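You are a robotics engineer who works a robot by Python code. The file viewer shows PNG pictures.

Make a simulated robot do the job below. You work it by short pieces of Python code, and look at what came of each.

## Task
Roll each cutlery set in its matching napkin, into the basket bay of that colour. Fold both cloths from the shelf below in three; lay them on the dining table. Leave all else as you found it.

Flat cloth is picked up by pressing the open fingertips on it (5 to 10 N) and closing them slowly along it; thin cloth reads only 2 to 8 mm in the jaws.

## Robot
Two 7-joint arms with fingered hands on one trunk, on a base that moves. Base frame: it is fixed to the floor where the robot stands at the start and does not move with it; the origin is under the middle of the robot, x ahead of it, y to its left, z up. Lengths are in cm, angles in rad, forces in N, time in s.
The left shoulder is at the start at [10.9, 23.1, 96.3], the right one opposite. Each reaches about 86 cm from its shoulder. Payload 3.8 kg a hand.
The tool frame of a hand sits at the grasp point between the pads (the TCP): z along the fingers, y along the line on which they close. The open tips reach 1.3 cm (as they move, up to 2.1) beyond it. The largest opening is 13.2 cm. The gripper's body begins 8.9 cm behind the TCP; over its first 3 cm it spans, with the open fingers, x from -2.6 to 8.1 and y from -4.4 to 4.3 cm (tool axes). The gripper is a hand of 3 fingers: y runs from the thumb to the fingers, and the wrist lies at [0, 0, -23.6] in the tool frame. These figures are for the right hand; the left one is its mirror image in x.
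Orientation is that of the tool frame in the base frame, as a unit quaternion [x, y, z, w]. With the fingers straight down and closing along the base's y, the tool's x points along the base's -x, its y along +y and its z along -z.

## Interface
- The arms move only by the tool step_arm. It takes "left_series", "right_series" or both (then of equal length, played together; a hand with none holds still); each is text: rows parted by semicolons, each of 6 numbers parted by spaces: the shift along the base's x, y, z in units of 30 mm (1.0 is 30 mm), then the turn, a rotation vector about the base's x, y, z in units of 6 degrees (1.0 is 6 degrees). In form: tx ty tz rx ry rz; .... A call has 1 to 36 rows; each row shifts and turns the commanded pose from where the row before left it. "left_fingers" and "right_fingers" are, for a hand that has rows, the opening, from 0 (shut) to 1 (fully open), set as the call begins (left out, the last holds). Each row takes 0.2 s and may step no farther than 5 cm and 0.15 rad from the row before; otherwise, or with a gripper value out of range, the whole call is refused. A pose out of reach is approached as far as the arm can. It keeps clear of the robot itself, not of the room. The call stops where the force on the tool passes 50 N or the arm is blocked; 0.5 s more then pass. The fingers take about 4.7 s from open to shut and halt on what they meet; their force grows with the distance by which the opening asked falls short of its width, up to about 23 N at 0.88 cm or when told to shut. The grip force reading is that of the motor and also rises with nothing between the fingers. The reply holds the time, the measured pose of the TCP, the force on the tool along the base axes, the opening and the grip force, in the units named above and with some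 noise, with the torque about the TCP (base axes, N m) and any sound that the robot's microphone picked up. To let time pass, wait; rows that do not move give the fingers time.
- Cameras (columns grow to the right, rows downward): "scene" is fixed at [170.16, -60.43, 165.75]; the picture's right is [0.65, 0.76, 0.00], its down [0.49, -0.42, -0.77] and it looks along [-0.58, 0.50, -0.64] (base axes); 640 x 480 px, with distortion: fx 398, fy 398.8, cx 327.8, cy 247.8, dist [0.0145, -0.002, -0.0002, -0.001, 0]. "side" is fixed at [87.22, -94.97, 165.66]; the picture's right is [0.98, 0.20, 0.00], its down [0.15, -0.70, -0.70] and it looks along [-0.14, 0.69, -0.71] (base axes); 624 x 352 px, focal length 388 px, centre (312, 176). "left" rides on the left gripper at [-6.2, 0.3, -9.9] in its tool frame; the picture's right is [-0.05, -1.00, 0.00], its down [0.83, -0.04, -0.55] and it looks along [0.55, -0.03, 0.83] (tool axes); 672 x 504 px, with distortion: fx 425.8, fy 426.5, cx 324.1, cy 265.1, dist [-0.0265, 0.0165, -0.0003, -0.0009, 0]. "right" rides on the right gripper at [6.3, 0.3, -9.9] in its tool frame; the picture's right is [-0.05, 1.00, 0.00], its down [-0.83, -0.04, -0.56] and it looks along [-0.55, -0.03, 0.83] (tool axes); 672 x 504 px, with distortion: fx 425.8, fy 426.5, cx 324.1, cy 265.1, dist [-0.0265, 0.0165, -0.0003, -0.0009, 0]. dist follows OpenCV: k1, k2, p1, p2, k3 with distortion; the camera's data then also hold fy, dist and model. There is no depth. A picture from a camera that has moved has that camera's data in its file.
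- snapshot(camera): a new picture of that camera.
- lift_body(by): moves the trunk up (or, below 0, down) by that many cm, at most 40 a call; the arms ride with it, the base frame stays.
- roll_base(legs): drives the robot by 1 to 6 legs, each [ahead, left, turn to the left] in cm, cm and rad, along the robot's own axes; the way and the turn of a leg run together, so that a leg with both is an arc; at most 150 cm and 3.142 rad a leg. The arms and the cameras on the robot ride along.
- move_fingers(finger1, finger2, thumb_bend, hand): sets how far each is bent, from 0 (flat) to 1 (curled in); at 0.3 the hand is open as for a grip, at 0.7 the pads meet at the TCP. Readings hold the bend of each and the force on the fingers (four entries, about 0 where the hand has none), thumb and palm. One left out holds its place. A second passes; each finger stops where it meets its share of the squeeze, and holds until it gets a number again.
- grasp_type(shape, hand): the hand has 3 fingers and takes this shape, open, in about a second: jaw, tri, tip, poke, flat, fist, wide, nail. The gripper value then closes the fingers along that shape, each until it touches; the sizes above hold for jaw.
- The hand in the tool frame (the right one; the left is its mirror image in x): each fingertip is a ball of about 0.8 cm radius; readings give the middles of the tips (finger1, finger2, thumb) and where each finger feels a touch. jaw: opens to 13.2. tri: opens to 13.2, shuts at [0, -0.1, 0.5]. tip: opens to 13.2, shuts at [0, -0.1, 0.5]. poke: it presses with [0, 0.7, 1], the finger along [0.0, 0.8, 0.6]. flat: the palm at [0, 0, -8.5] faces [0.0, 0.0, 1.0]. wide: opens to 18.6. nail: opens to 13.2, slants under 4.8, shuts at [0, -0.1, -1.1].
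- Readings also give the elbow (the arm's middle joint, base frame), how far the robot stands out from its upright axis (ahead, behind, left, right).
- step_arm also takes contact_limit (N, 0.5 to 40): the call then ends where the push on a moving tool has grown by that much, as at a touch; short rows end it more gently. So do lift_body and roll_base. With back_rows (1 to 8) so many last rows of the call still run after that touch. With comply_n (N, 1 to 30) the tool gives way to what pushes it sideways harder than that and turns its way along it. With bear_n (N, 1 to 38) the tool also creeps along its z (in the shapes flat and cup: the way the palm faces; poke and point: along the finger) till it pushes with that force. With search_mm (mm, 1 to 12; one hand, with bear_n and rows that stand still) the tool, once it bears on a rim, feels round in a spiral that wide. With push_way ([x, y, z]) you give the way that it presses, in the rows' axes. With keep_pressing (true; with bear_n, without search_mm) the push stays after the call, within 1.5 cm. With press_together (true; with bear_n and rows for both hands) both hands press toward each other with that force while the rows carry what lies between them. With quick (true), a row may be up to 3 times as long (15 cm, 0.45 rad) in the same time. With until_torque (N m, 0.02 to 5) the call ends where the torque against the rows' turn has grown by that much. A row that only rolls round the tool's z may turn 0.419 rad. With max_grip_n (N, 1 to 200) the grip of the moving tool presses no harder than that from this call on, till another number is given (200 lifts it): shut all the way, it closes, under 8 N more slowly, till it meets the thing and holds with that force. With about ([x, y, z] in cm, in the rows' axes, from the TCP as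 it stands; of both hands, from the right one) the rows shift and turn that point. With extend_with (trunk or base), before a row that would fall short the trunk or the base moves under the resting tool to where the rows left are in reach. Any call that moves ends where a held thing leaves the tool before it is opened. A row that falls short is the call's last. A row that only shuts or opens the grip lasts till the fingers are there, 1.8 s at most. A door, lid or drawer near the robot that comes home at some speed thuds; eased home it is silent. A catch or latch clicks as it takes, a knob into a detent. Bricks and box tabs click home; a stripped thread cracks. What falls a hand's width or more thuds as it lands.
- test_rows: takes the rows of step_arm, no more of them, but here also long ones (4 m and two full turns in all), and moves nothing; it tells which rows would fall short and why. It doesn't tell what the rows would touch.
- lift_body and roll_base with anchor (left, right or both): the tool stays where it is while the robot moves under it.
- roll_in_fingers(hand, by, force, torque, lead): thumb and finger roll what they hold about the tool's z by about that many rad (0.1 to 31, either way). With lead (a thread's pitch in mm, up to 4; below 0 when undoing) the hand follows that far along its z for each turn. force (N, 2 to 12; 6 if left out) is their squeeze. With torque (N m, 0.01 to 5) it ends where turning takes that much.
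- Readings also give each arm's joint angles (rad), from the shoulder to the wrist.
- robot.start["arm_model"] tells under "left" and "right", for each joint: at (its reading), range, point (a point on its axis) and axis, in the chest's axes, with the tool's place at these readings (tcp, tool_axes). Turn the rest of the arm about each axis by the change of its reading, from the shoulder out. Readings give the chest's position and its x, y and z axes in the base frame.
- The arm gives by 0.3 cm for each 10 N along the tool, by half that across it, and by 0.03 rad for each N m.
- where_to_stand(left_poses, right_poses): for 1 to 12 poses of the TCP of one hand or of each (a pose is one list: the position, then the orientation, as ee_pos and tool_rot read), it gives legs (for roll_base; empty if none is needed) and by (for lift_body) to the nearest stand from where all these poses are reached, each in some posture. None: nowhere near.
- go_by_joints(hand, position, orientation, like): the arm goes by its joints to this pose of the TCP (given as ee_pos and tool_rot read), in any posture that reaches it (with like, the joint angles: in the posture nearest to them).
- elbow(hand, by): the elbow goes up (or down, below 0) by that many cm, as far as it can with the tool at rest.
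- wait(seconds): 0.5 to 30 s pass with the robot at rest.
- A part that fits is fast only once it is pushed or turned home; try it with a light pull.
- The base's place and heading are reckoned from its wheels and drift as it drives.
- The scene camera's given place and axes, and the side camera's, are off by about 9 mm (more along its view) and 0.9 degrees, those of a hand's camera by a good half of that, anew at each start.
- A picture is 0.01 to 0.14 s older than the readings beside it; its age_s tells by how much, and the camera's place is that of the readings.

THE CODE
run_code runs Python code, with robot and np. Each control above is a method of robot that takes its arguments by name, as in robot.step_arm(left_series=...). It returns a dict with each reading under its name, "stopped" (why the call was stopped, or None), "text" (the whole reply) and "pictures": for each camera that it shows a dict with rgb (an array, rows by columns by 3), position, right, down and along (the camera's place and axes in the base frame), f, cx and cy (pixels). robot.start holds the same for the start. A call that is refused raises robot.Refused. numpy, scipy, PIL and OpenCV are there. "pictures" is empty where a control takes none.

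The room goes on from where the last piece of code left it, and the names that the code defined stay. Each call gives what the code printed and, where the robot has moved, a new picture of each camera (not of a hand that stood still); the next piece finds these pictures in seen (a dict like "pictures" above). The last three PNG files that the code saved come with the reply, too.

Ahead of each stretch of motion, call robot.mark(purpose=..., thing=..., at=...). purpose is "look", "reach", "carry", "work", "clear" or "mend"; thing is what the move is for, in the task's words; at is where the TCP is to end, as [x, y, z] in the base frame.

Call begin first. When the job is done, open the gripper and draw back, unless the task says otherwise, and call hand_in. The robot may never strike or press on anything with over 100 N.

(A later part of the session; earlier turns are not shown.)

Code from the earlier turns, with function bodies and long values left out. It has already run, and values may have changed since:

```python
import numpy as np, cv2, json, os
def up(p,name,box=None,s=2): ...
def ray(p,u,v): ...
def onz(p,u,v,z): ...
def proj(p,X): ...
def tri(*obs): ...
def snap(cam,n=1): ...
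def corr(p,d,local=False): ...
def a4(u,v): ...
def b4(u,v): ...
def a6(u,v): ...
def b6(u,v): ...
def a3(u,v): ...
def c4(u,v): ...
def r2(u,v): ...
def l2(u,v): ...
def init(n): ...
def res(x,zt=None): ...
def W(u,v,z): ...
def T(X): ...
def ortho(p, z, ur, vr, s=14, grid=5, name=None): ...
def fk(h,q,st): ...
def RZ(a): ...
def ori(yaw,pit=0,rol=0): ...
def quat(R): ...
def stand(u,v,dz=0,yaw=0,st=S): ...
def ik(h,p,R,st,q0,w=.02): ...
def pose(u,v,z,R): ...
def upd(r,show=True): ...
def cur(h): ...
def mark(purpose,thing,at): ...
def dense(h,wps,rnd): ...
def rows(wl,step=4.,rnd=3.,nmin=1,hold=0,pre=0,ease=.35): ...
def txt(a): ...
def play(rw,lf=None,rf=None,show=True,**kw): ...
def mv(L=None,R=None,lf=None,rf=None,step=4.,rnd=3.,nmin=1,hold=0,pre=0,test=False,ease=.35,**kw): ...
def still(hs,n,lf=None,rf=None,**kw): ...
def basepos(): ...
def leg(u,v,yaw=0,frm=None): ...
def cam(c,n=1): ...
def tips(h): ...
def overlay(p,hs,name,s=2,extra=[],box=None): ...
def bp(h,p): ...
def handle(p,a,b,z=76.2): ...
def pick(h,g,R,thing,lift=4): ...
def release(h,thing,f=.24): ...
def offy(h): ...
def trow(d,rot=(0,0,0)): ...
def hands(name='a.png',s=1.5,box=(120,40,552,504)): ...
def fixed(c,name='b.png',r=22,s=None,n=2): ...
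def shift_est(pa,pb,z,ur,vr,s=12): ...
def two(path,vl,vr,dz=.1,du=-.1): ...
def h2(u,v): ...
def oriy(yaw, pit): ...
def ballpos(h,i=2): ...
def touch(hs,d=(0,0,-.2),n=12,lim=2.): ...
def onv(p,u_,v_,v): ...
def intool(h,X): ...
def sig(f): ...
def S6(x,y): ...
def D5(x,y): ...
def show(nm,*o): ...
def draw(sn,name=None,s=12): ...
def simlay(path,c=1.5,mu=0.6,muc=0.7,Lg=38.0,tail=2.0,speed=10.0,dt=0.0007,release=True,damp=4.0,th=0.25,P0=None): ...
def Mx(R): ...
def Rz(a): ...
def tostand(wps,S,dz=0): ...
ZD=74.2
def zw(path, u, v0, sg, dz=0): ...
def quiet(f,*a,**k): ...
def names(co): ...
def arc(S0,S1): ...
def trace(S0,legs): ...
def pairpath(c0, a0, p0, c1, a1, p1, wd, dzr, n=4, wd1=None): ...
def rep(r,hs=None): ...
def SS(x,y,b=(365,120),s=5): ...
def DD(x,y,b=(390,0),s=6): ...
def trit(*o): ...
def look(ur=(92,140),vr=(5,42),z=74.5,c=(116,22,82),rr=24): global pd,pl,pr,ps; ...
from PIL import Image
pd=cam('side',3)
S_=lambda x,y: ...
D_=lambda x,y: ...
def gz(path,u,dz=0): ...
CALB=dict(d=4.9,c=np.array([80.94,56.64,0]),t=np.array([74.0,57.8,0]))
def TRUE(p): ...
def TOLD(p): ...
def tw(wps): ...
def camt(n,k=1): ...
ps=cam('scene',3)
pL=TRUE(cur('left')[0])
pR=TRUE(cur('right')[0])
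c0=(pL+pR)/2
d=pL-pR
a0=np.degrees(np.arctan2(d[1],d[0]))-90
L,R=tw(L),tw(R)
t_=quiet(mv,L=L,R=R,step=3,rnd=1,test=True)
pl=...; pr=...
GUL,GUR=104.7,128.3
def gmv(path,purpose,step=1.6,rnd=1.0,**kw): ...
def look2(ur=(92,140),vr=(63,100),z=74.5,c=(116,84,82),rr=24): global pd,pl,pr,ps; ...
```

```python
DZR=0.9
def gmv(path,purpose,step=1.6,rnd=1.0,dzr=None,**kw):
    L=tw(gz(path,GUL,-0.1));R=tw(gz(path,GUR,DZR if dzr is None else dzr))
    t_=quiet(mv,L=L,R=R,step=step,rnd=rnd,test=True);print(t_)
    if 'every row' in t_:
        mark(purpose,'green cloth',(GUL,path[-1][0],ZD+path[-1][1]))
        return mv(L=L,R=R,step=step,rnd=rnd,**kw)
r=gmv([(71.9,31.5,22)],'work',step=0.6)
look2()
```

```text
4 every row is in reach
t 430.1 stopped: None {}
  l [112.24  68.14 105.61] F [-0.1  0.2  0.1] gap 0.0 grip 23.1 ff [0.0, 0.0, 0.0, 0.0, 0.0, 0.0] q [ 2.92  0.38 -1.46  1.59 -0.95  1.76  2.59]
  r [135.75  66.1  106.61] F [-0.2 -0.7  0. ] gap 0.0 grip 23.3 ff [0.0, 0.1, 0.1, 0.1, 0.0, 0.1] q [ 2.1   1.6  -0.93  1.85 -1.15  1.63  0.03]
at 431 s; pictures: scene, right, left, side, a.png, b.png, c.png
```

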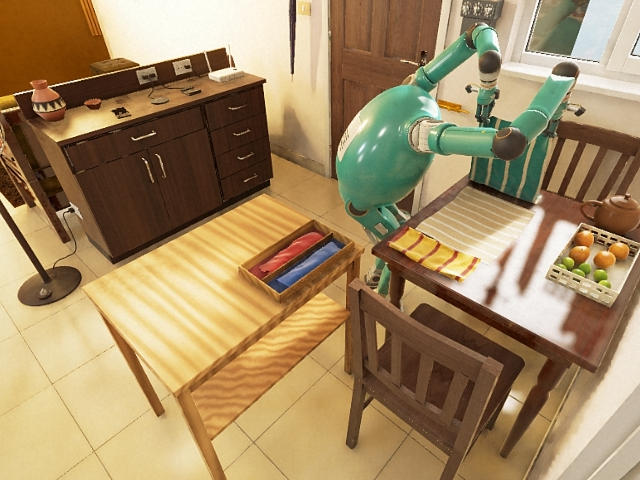

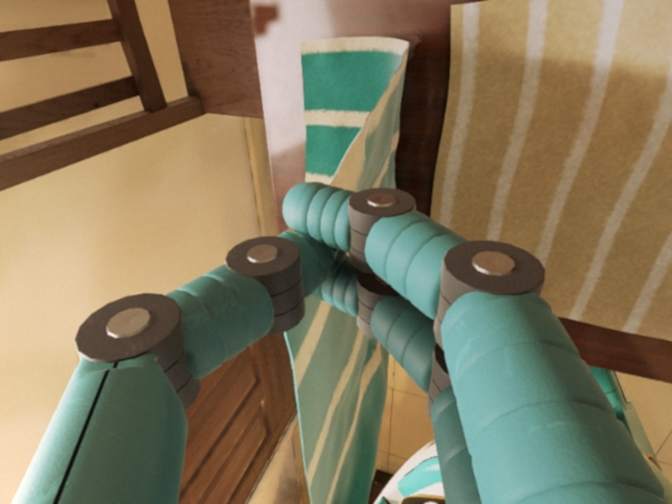

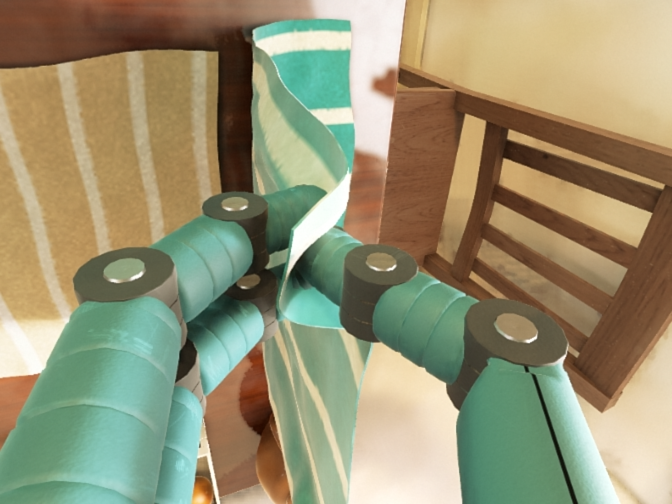

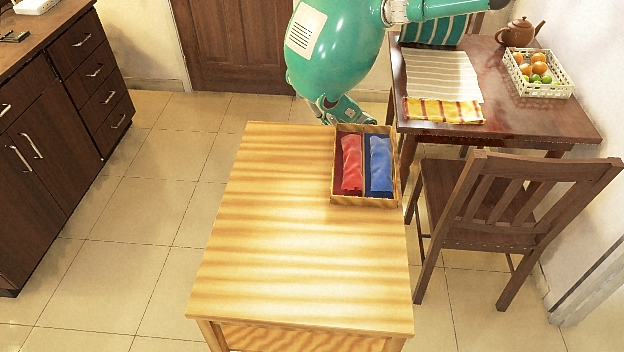

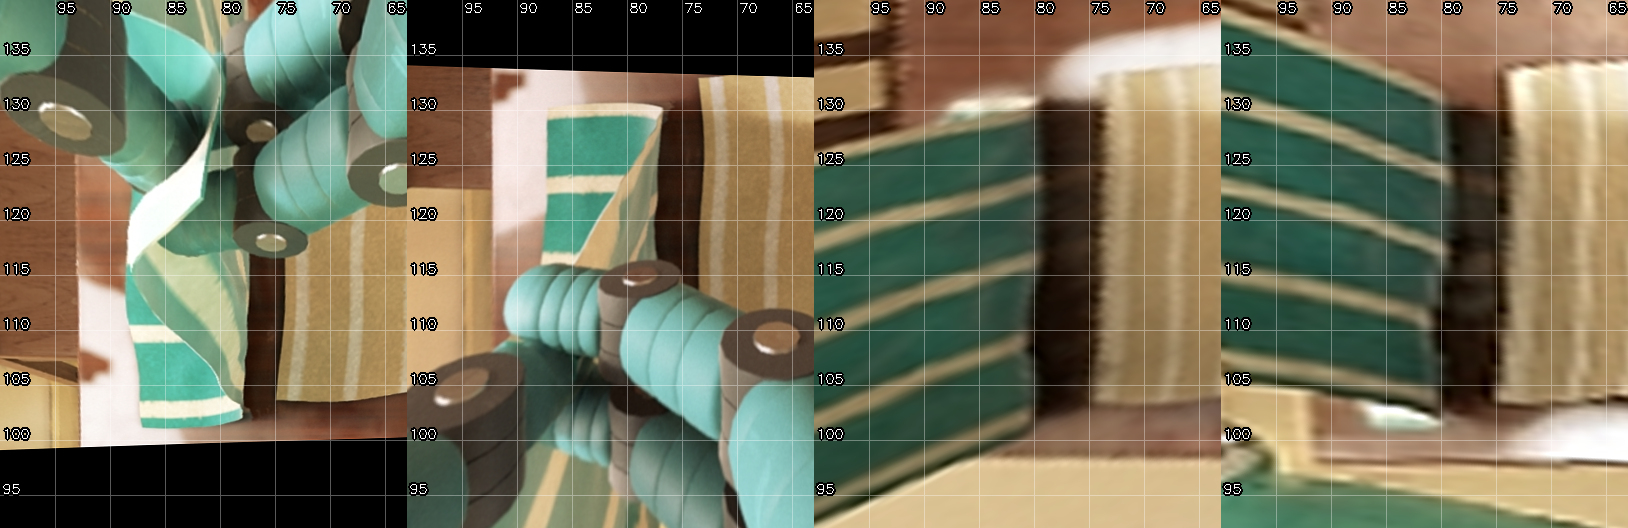

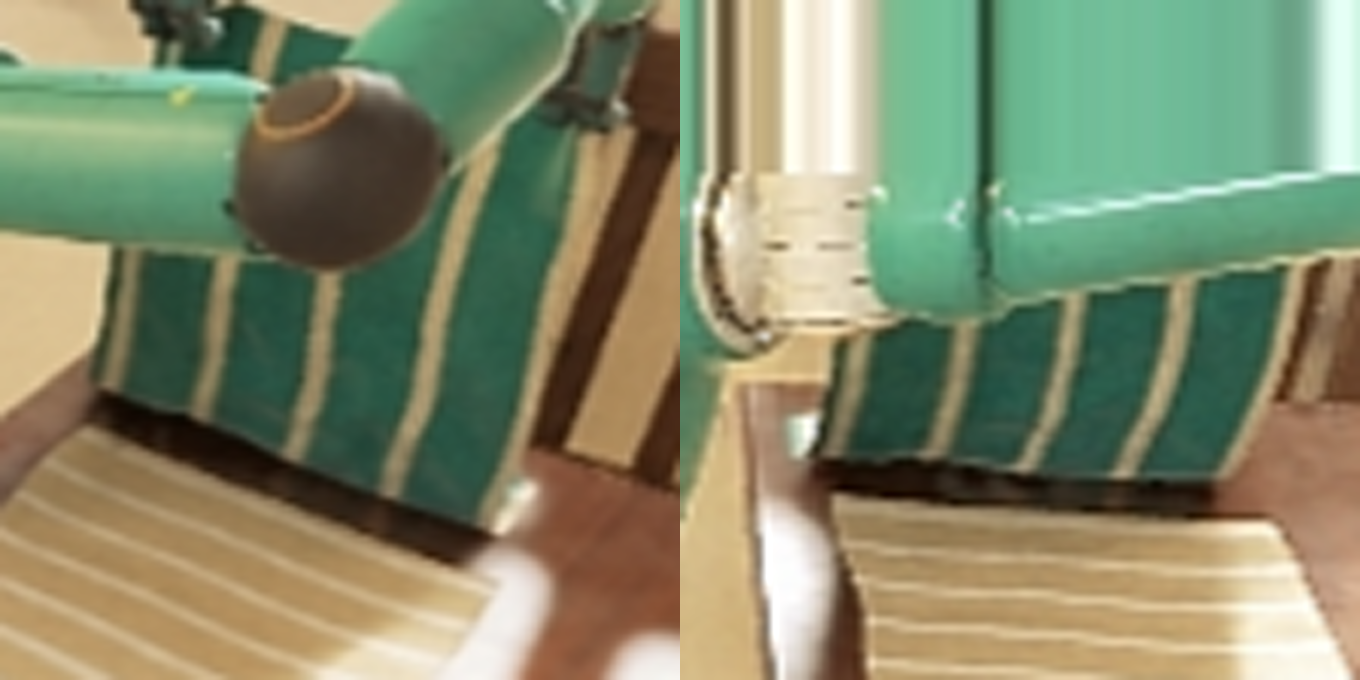

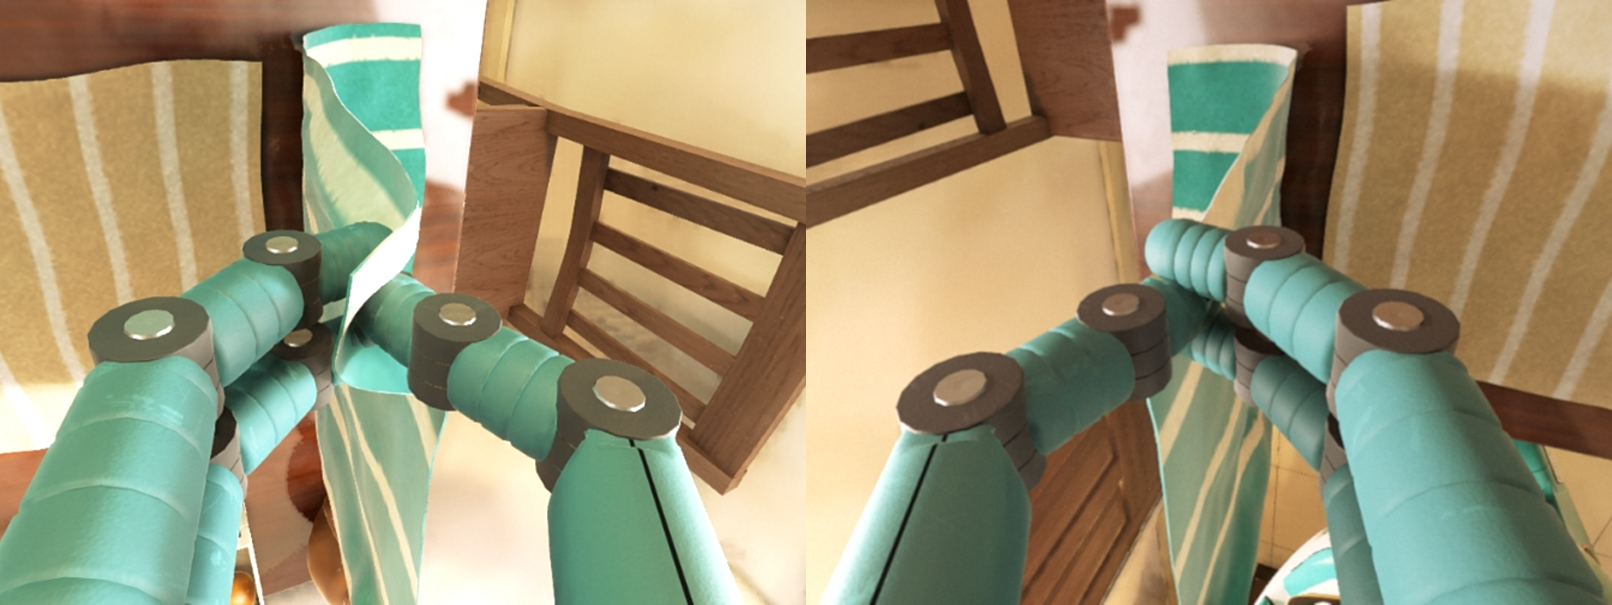

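```python
r=gmv([(71.5,28.5,22),(73.0,27.2,20),(80.4,22.5,15),(87.9,17.5,12)],'work',step=1.6,rnd=0.8)
look2()
```

```text
20 every row is in reach
t 435.6 stopped: None {}
  l [113.56  84.02  91.57] F [-0.1  0.2  0.2] gap 0.0 grip 22.6 ff [0.0, 0.0, 0.0, 0.0, 0.0, 0.0] q [ 2.57  0.78 -1.66  1.96 -1.25  1.45  2.47]
  r [137.09  82.02  92.61] F [-0.1 -0.6  0. ] gap 0.0 grip 22.7 ff [0.1, 0.1, 0.0, 0.0, 0.0, 0.0] q [ 2.05  1.06 -1.16  1.53 -1.47  1.56  0.11]
at 436 s; pictures: scene, right, left, side, a.png, b.png, c.png
```

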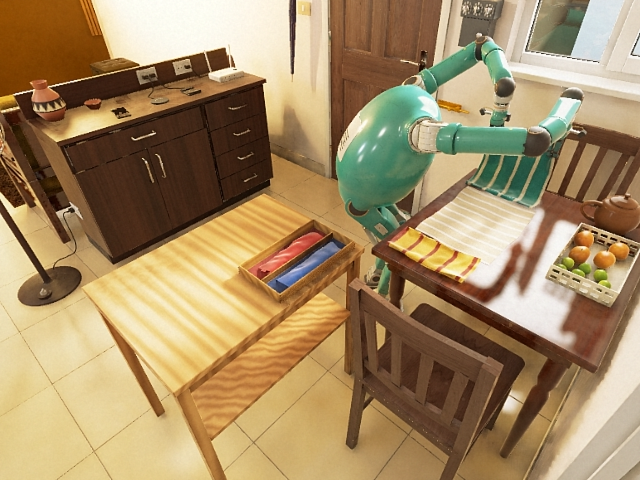

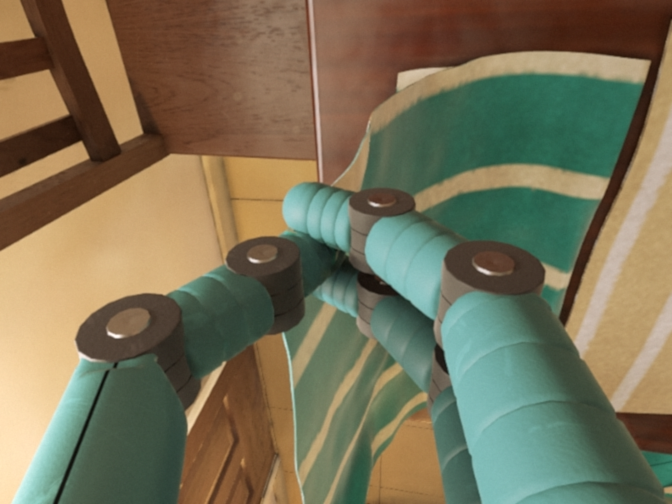

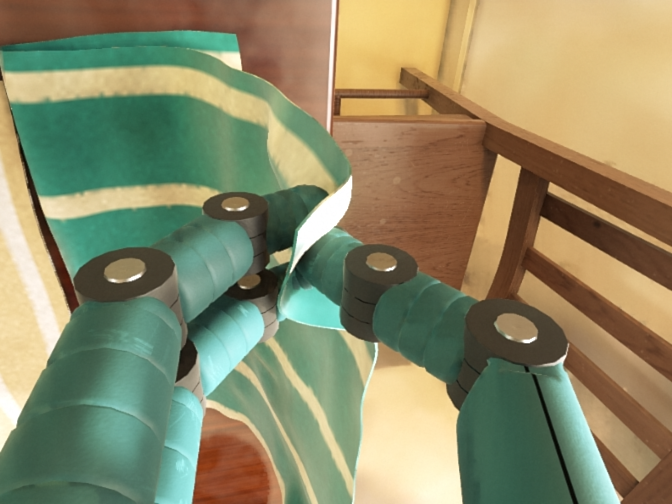

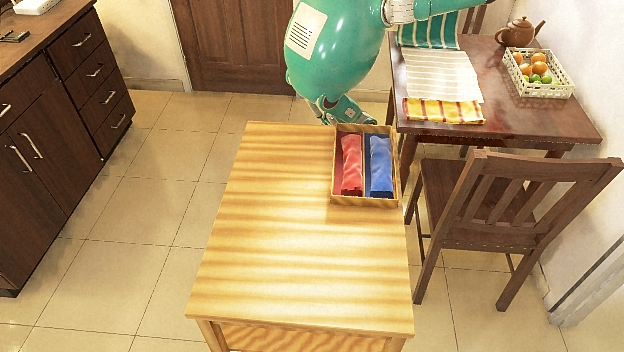

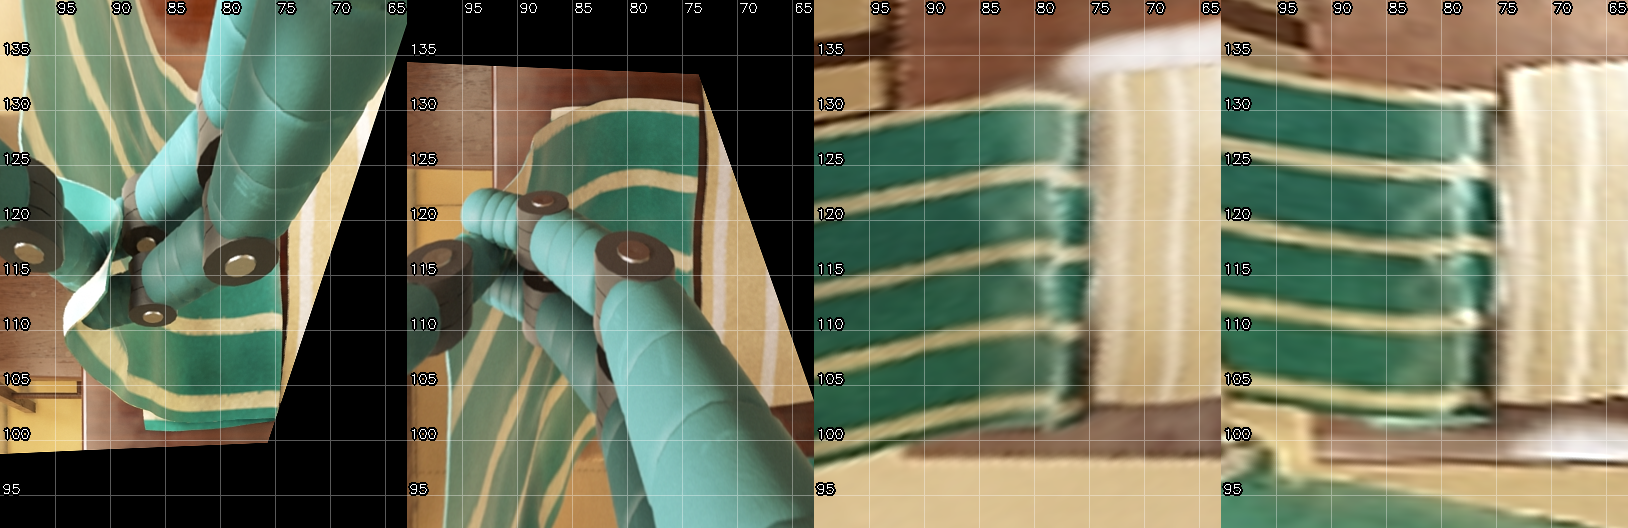

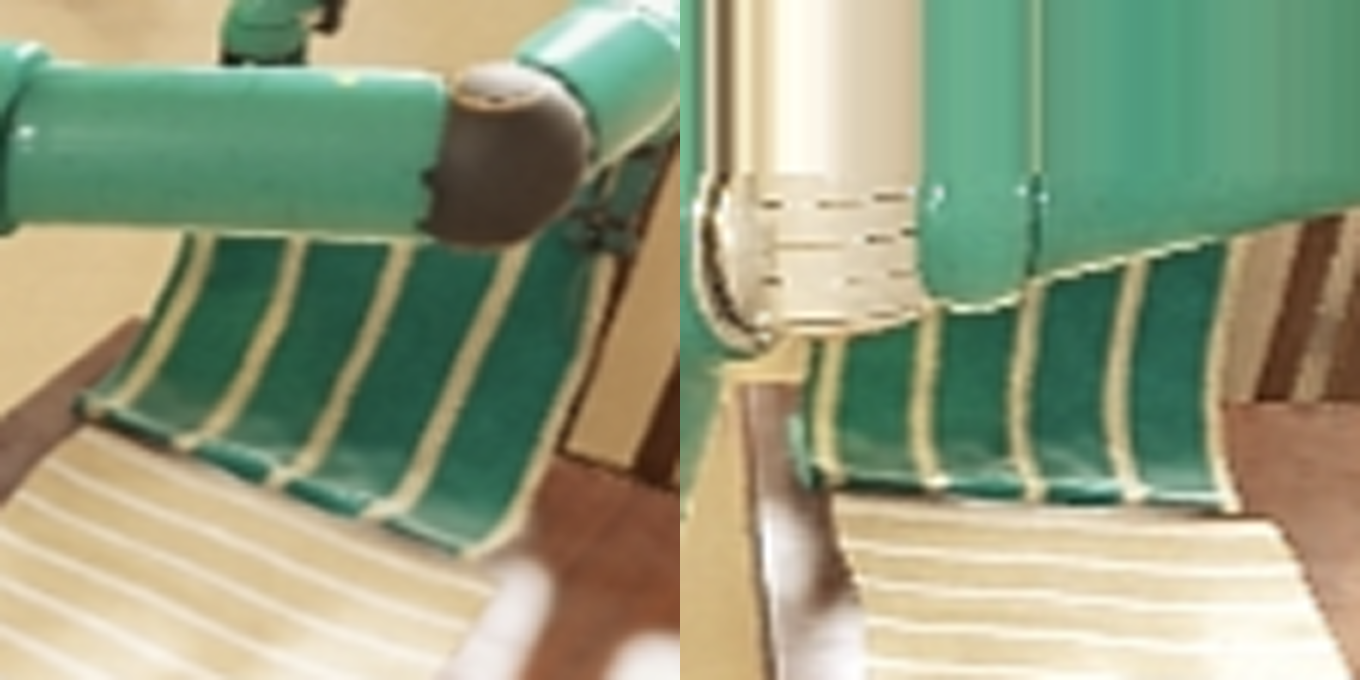

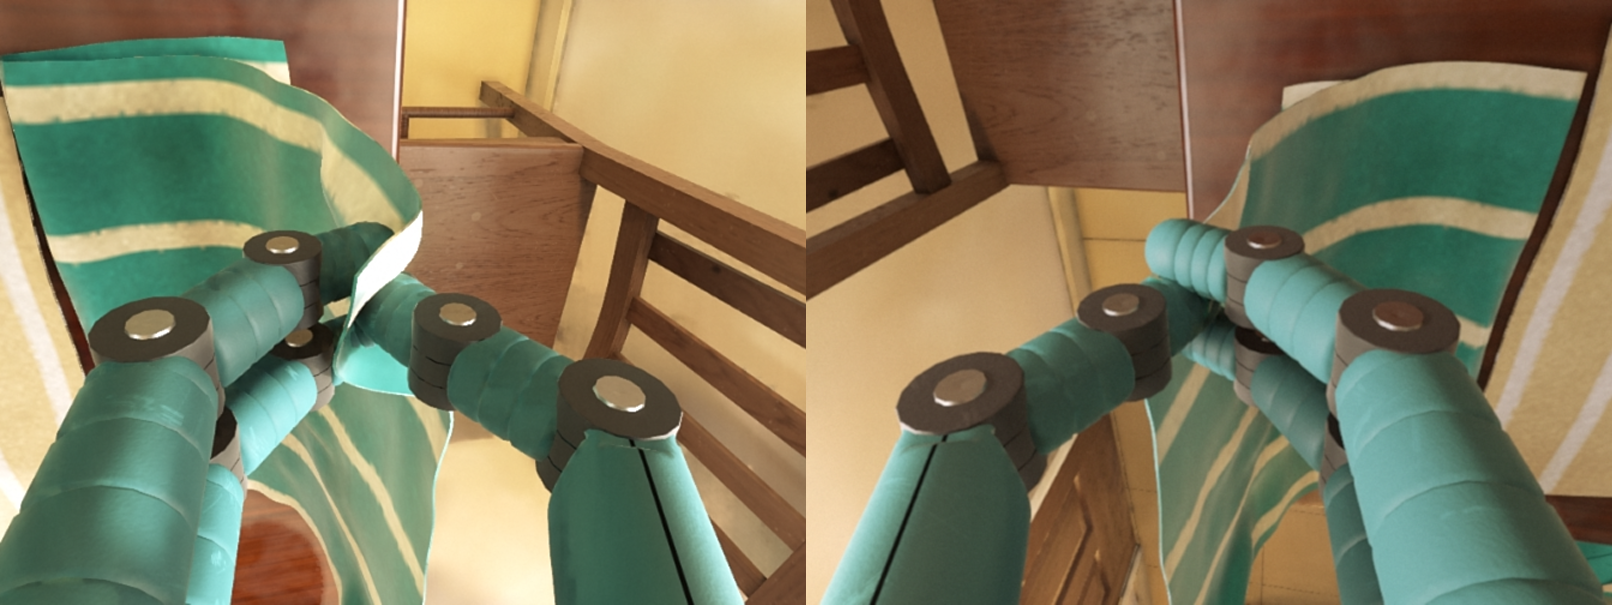

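```python
PL_=[(88.7,14.3,15),(87.8,12.1,20),(82.3,7.7,30),(77.0,3.8,42)]
PR_=[(88.6,15.3,15),(87.7,13.1,20),(81.9,8.2,30),(76.1,3.9,42)]
L=tw(gz(PL_,GUL));R=tw(gz(PR_,GUR))
t_=quiet(mv,L=L,R=R,step=1.4,rnd=0.8,test=True);print(t_)
if 'every row' in t_:
    mark('work','green cloth',(GUL,77,ZD+3.8))
    r=mv(L=L,R=R,step=1.4,rnd=0.8)
    look2()
```

```text
21 every row is in reach
t 440.5 stopped: None {}
  l [112.64  73.18  78.01] F [0.  0.  0.3] gap 0.0 grip 22.9 ff [0.0, 0.0, 0.0, 0.1, 0.0, 0.1] q [ 2.54 -0.01 -1.85  1.73 -1.42  1.59  2.99]
  r [136.11  70.28  78.12] F [-0.  -0.4  0.2] gap 0.0 grip 22.6 ff [0.1, 0.1, 0.0, 0.1, 0.0, 0.0] q [ 1.35  1.64 -1.13  2.13 -1.7   0.49  0.05]
at 441 s; pictures: scene, right, left, side, a.png, b.png, c.png
```

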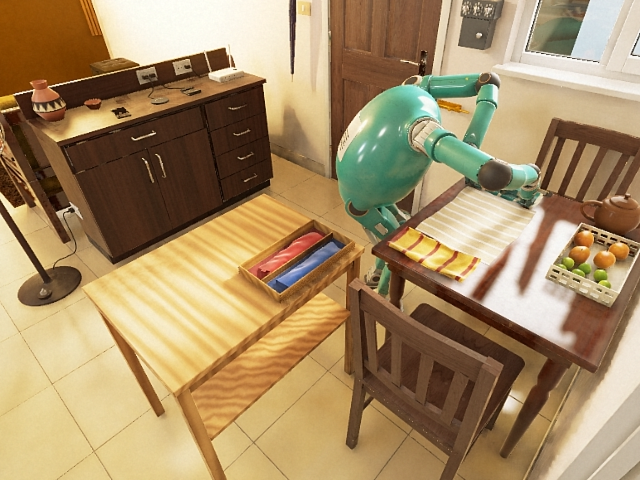

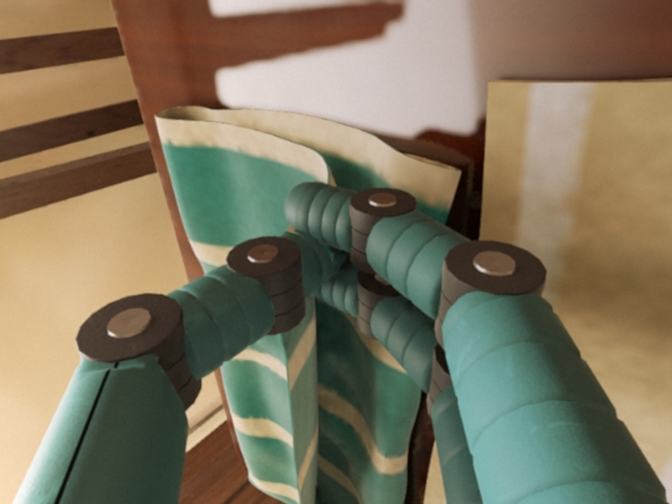

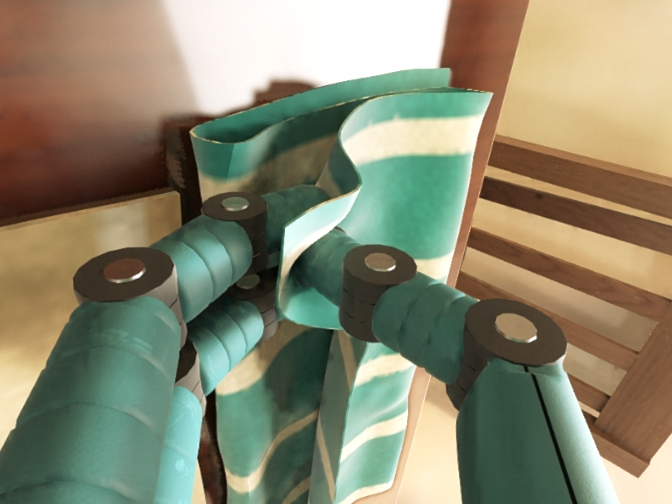

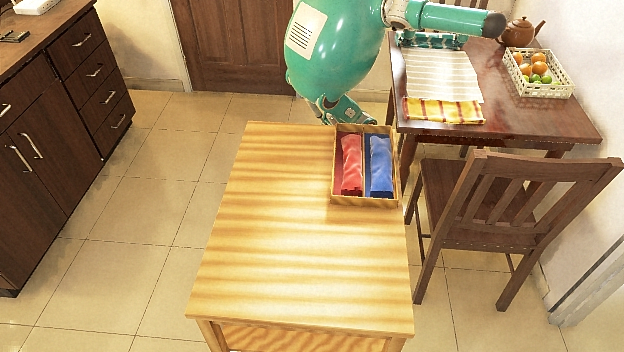

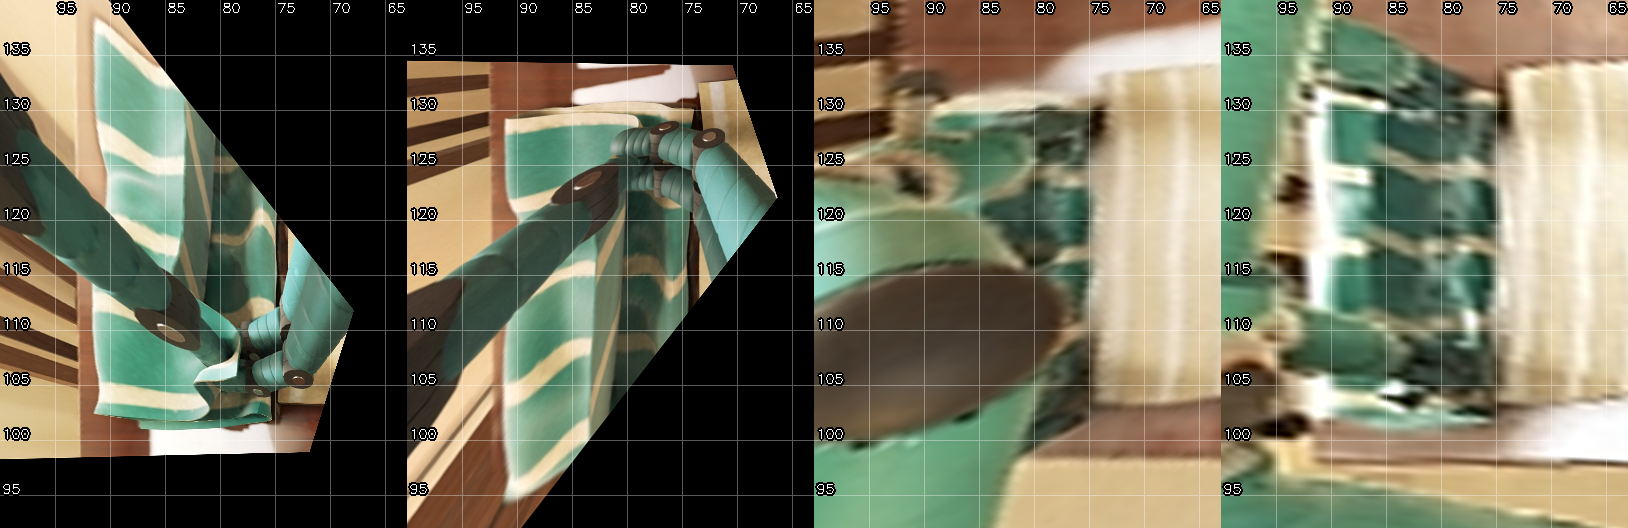

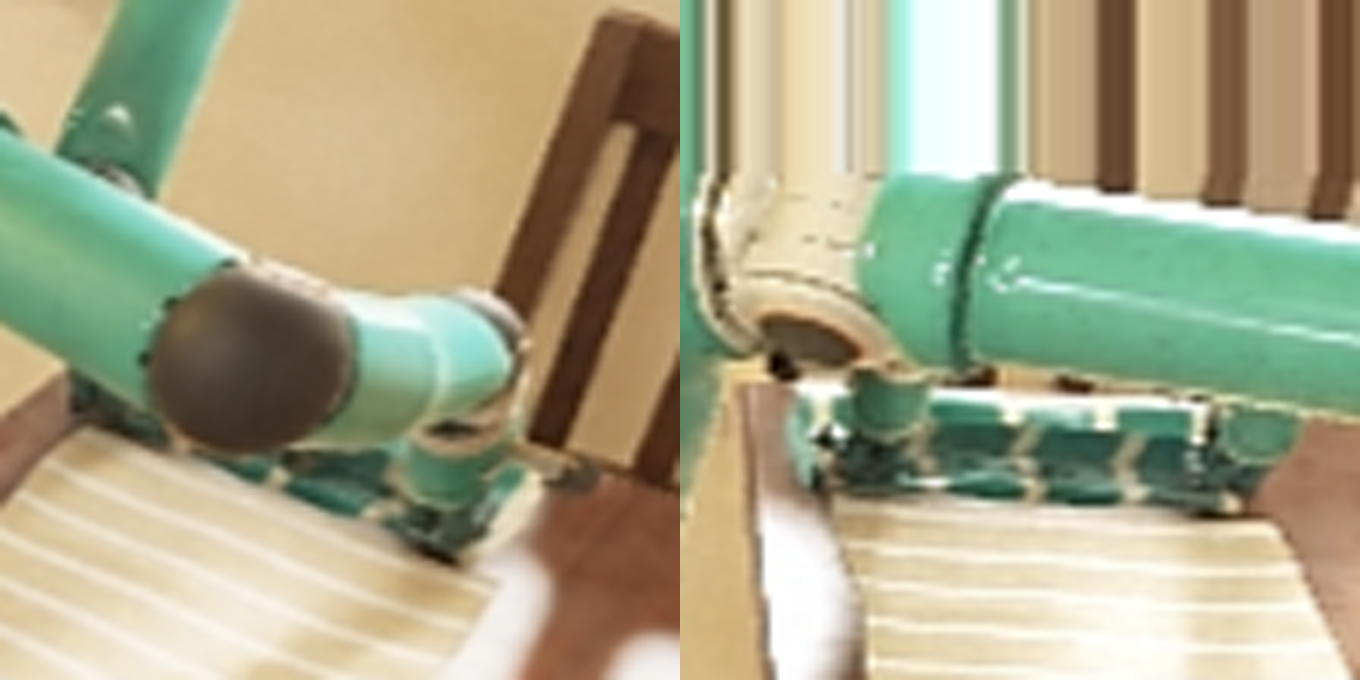

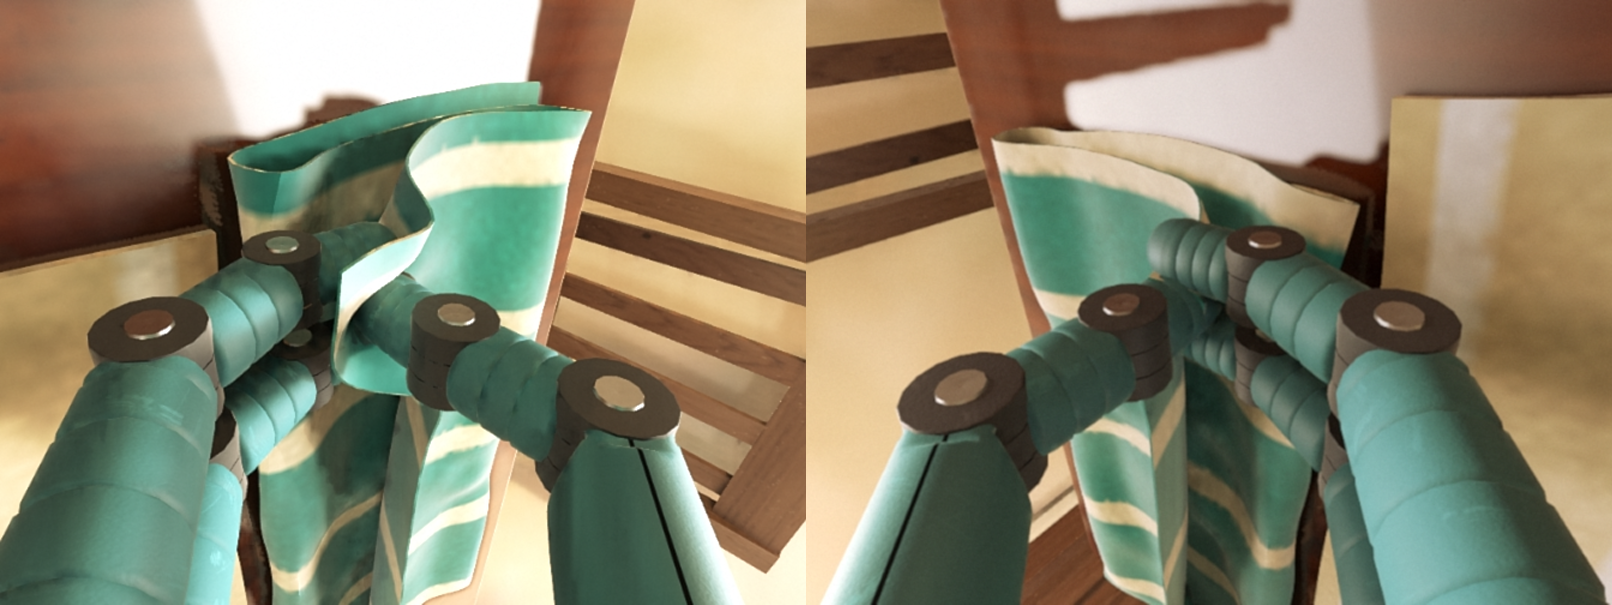

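```python
L1=tw(gz([(76.3,3.6,42)],GUL));R1=tw(gz([(75.4,3.6,42)],GUR))
L2=tw(gz([(75.4,3.9,42),(71.6,4.5,41),(69.5,6.2,38),(69,13,28)],GUL));R2=tw(gz([(74.5,3.9,44),(71.0,4.5,44),(69.2,6.2,40),(69,13,28)],GUR))
t_=quiet(mv,L=L1+L2,R=R1+R2,step=1.3,rnd=0.8,test=True);print(t_)
if 'every row' in t_:
    r=mv(L=L1,R=R1,step=0.8)
    mark('clear','green cloth',(GUL,69,ZD+13))
    r=mv(L=L2,R=R2,lf=0.16,rf=0.16,step=1.3,rnd=0.8,pre=3)
    look2(z=75)
```

```text
16 every row is in reach
t 441.3 stopped: None {}
  l [112.66  72.53  77.81] F [-0.3 -0.1  0.2] gap 0.0 grip 23.3 ff [0.1, 0.0, 0.1, 0.0, 0.0, 0.0] q [ 2.54 -0.04 -1.86  1.71 -1.42  1.6   3.  ]
  r [136.08  69.56  77.77] F [-0.  -0.4  0. ] gap 0.0 grip 23.0 ff [0.0, 0.0, 0.0, 0.0, 0.0, 0.0] q [ 1.33  1.66 -1.13  2.14 -1.7   0.47  0.04]
t 446.0 stopped: None {}
  l [111.95  65.21  87.2 ] F [-0.4  0.   0.1] gap 2.26 grip 0.0 ff [0.1, 0.0, 0.0, 0.0, 0.1, 0.0] q [ 2.64  0.08 -1.55  1.71 -1.27  1.64  2.93]
  r [135.47  63.19  87.22] F [ 0.  -0.7  0.1] gap 2.3 grip 0.1 ff [0.0, 0.1, 0.1, 0.0, 0.1, 0.1] q [ 1.46  1.87 -0.93  2.2  -1.32  0.92 -0.09]
at 446 s; pictures: scene, right, left, side, a.png, b.png, c.png
```

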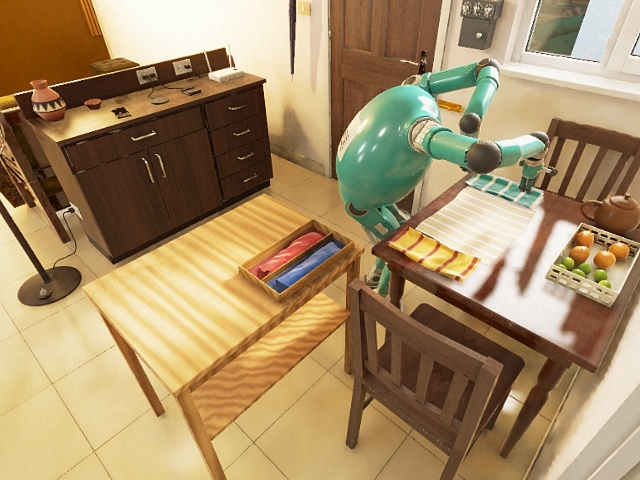

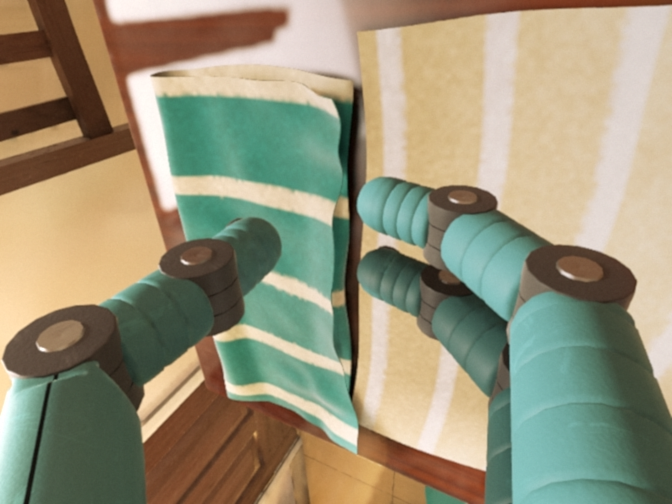

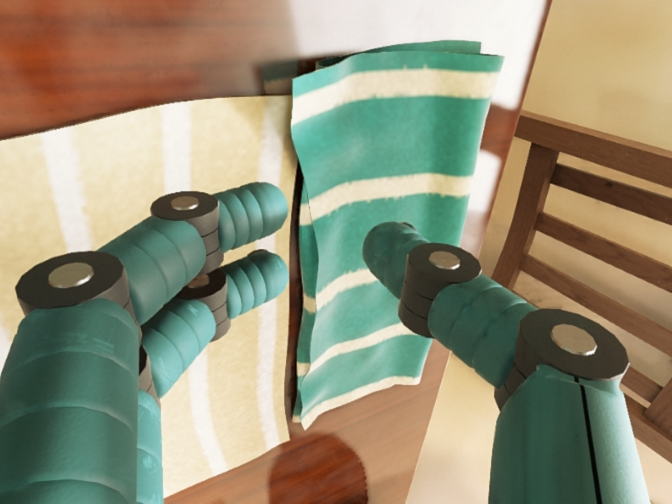

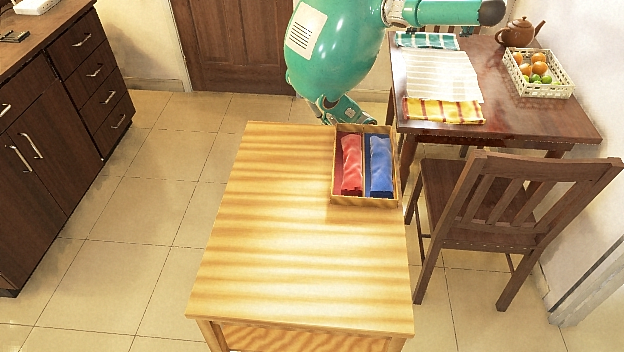

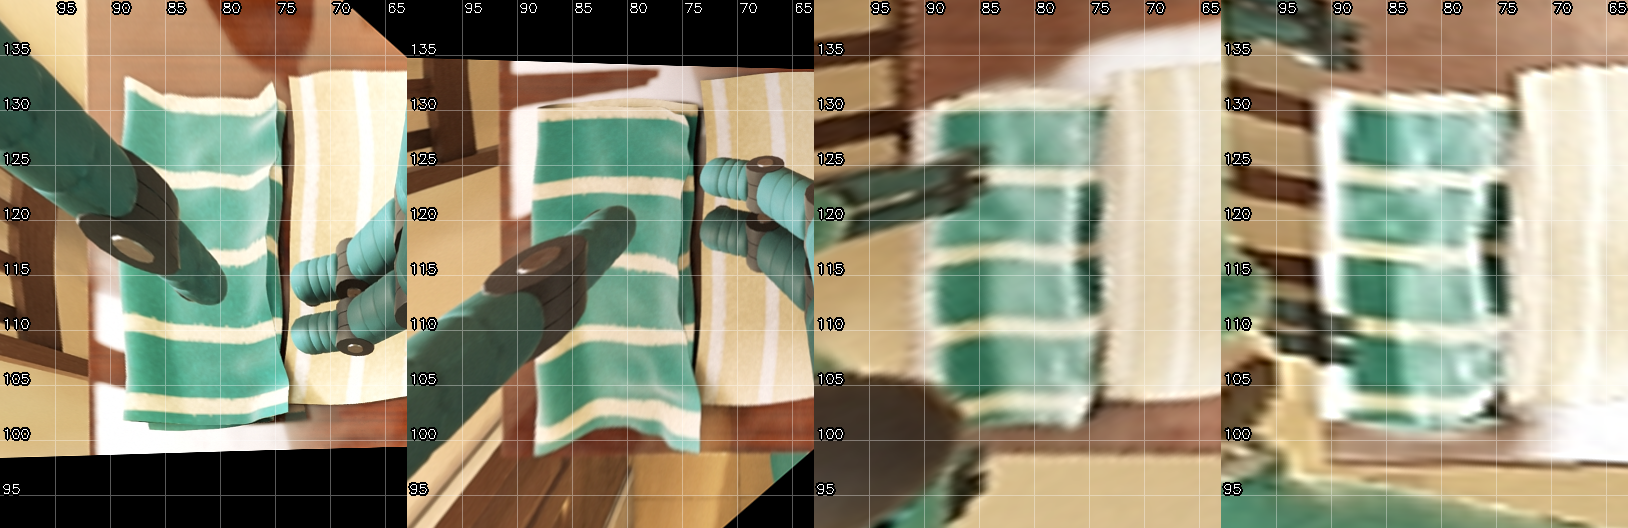

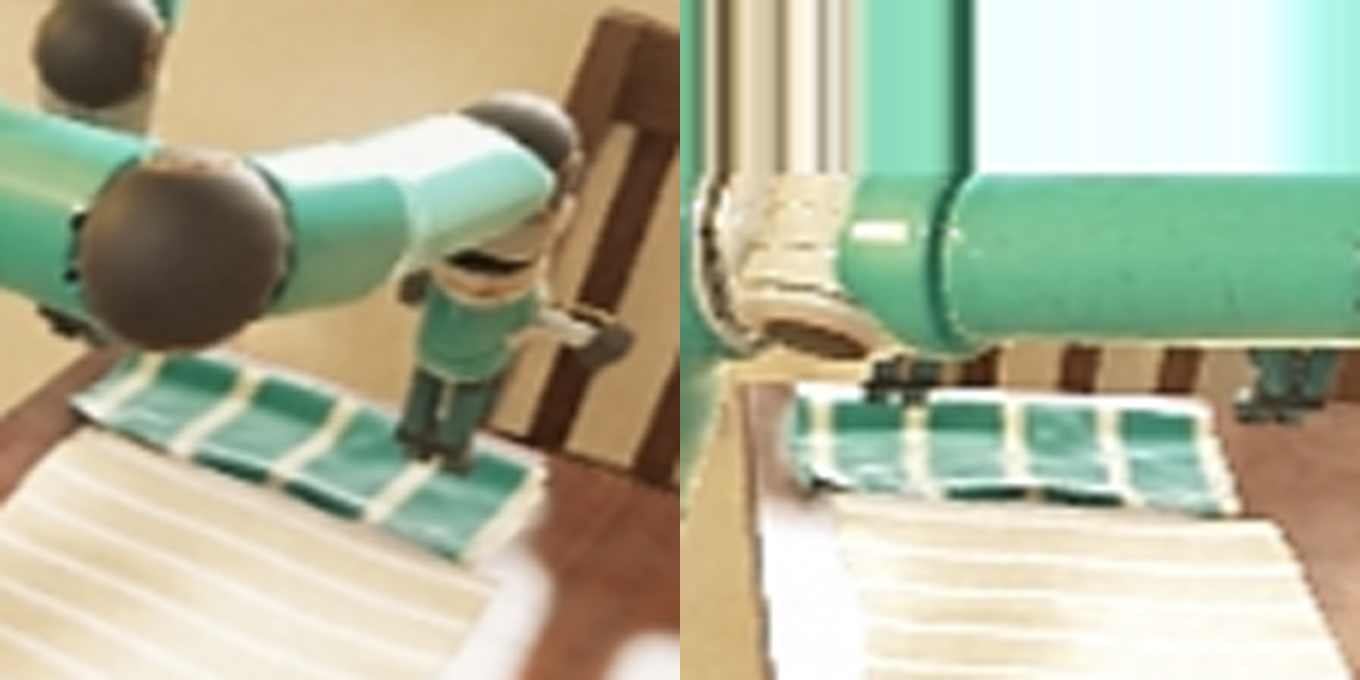

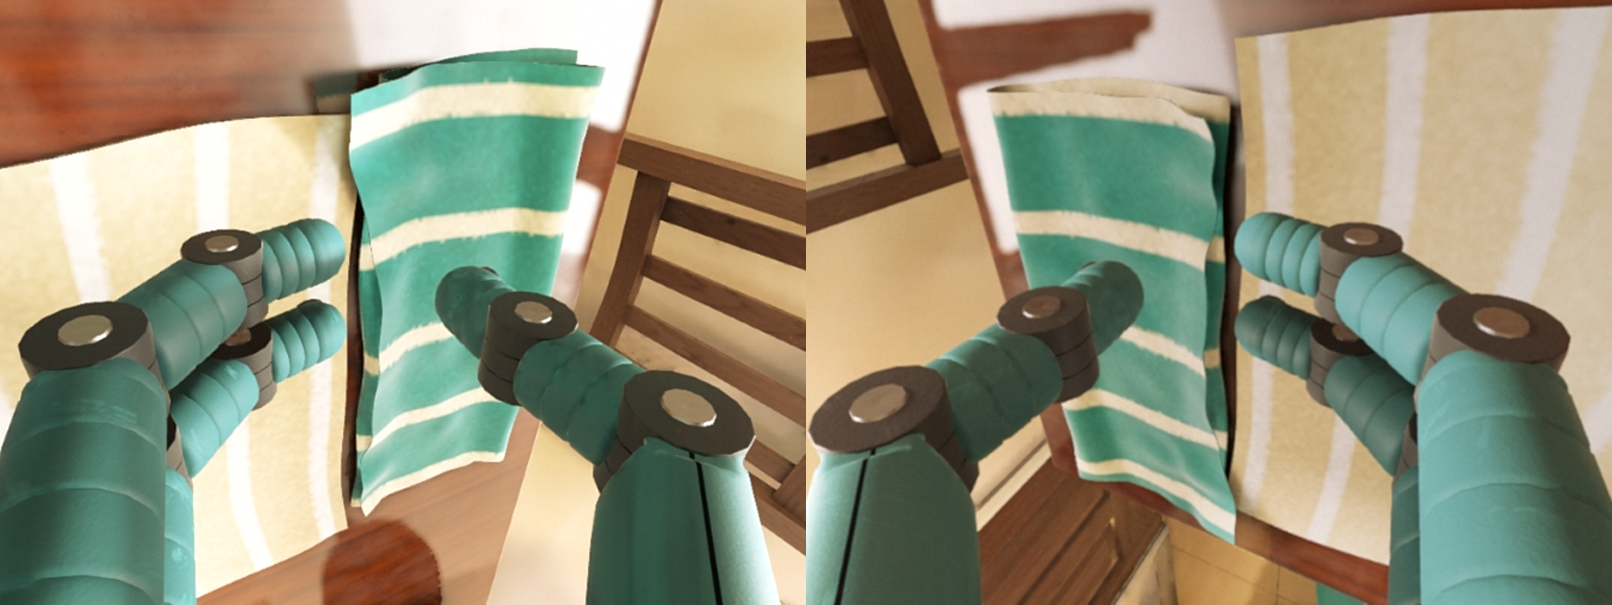

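```python
L=[((106.4,92.9,98),oriy(42,10))];R=[((123,70.3,98),oriy(36.5,10))]
t_=quiet(mv,L=L,R=R,step=4,test=True);print(t_)
if 'every row' in t_:
    mark('clear','green cloth',(74,98,98))
    r=mv(L=L,R=R,lf=1.0,rf=1.0,step=3)
    r=robot.roll_base(legs=[arc((74.5,57.8,41.4),(48,60,41.4))]);upd(r)
    ps=cam('scene',3);pd=cam('side',3)
    up(ps,'a.png',(220,150,640,340),3.6)
    up(pd,'b.png',(310,10,610,220),4.5)
    ortho(ps,74.8,(90,178),(5,100),s=10,grid=10,name='c.png')
```

```text
11 every row is in reach
t 449.3 stopped: None {}
  l [106.33  92.89  97.99] F [-0.5  0.3  0.3] gap 13.18 grip 0.1 ff [0.0, 0.1, 0.0, 0.0, 0.1, 0.0] q [ 2.4   1.28 -1.32  2.18 -1.24  1.61  1.55]
  r [123.03  70.24  97.97] F [-0.2 -0.5 -0.1] gap 13.14 grip 0.0 ff [0.0, 0.1, 0.1, 0.0, 0.0, 0.0] q [ 2.1   1.22 -0.95  2.2  -1.31  1.8   1.5 ]
t 451.9 stopped: None {}
  l [79.99 97.39 98.03] F [-0.4  0.1  0. ] gap 13.18 grip 0.1 ff [0.0, 0.0, 0.0, 0.0, 0.1, 0.1] q [ 2.4   1.27 -1.32  2.18 -1.24  1.61  1.55]
  r [96.63 74.81 98.01] F [ 0.  -0.8  0.4] gap 13.14 grip 0.1 ff [0.1, 0.0, 0.1, 0.1, 0.1, 0.0] q [ 2.1   1.22 -0.95  2.2  -1.31  1.8   1.5 ]
at 452 s; pictures: scene, right, left, side, a.png, b.png, c.png
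```

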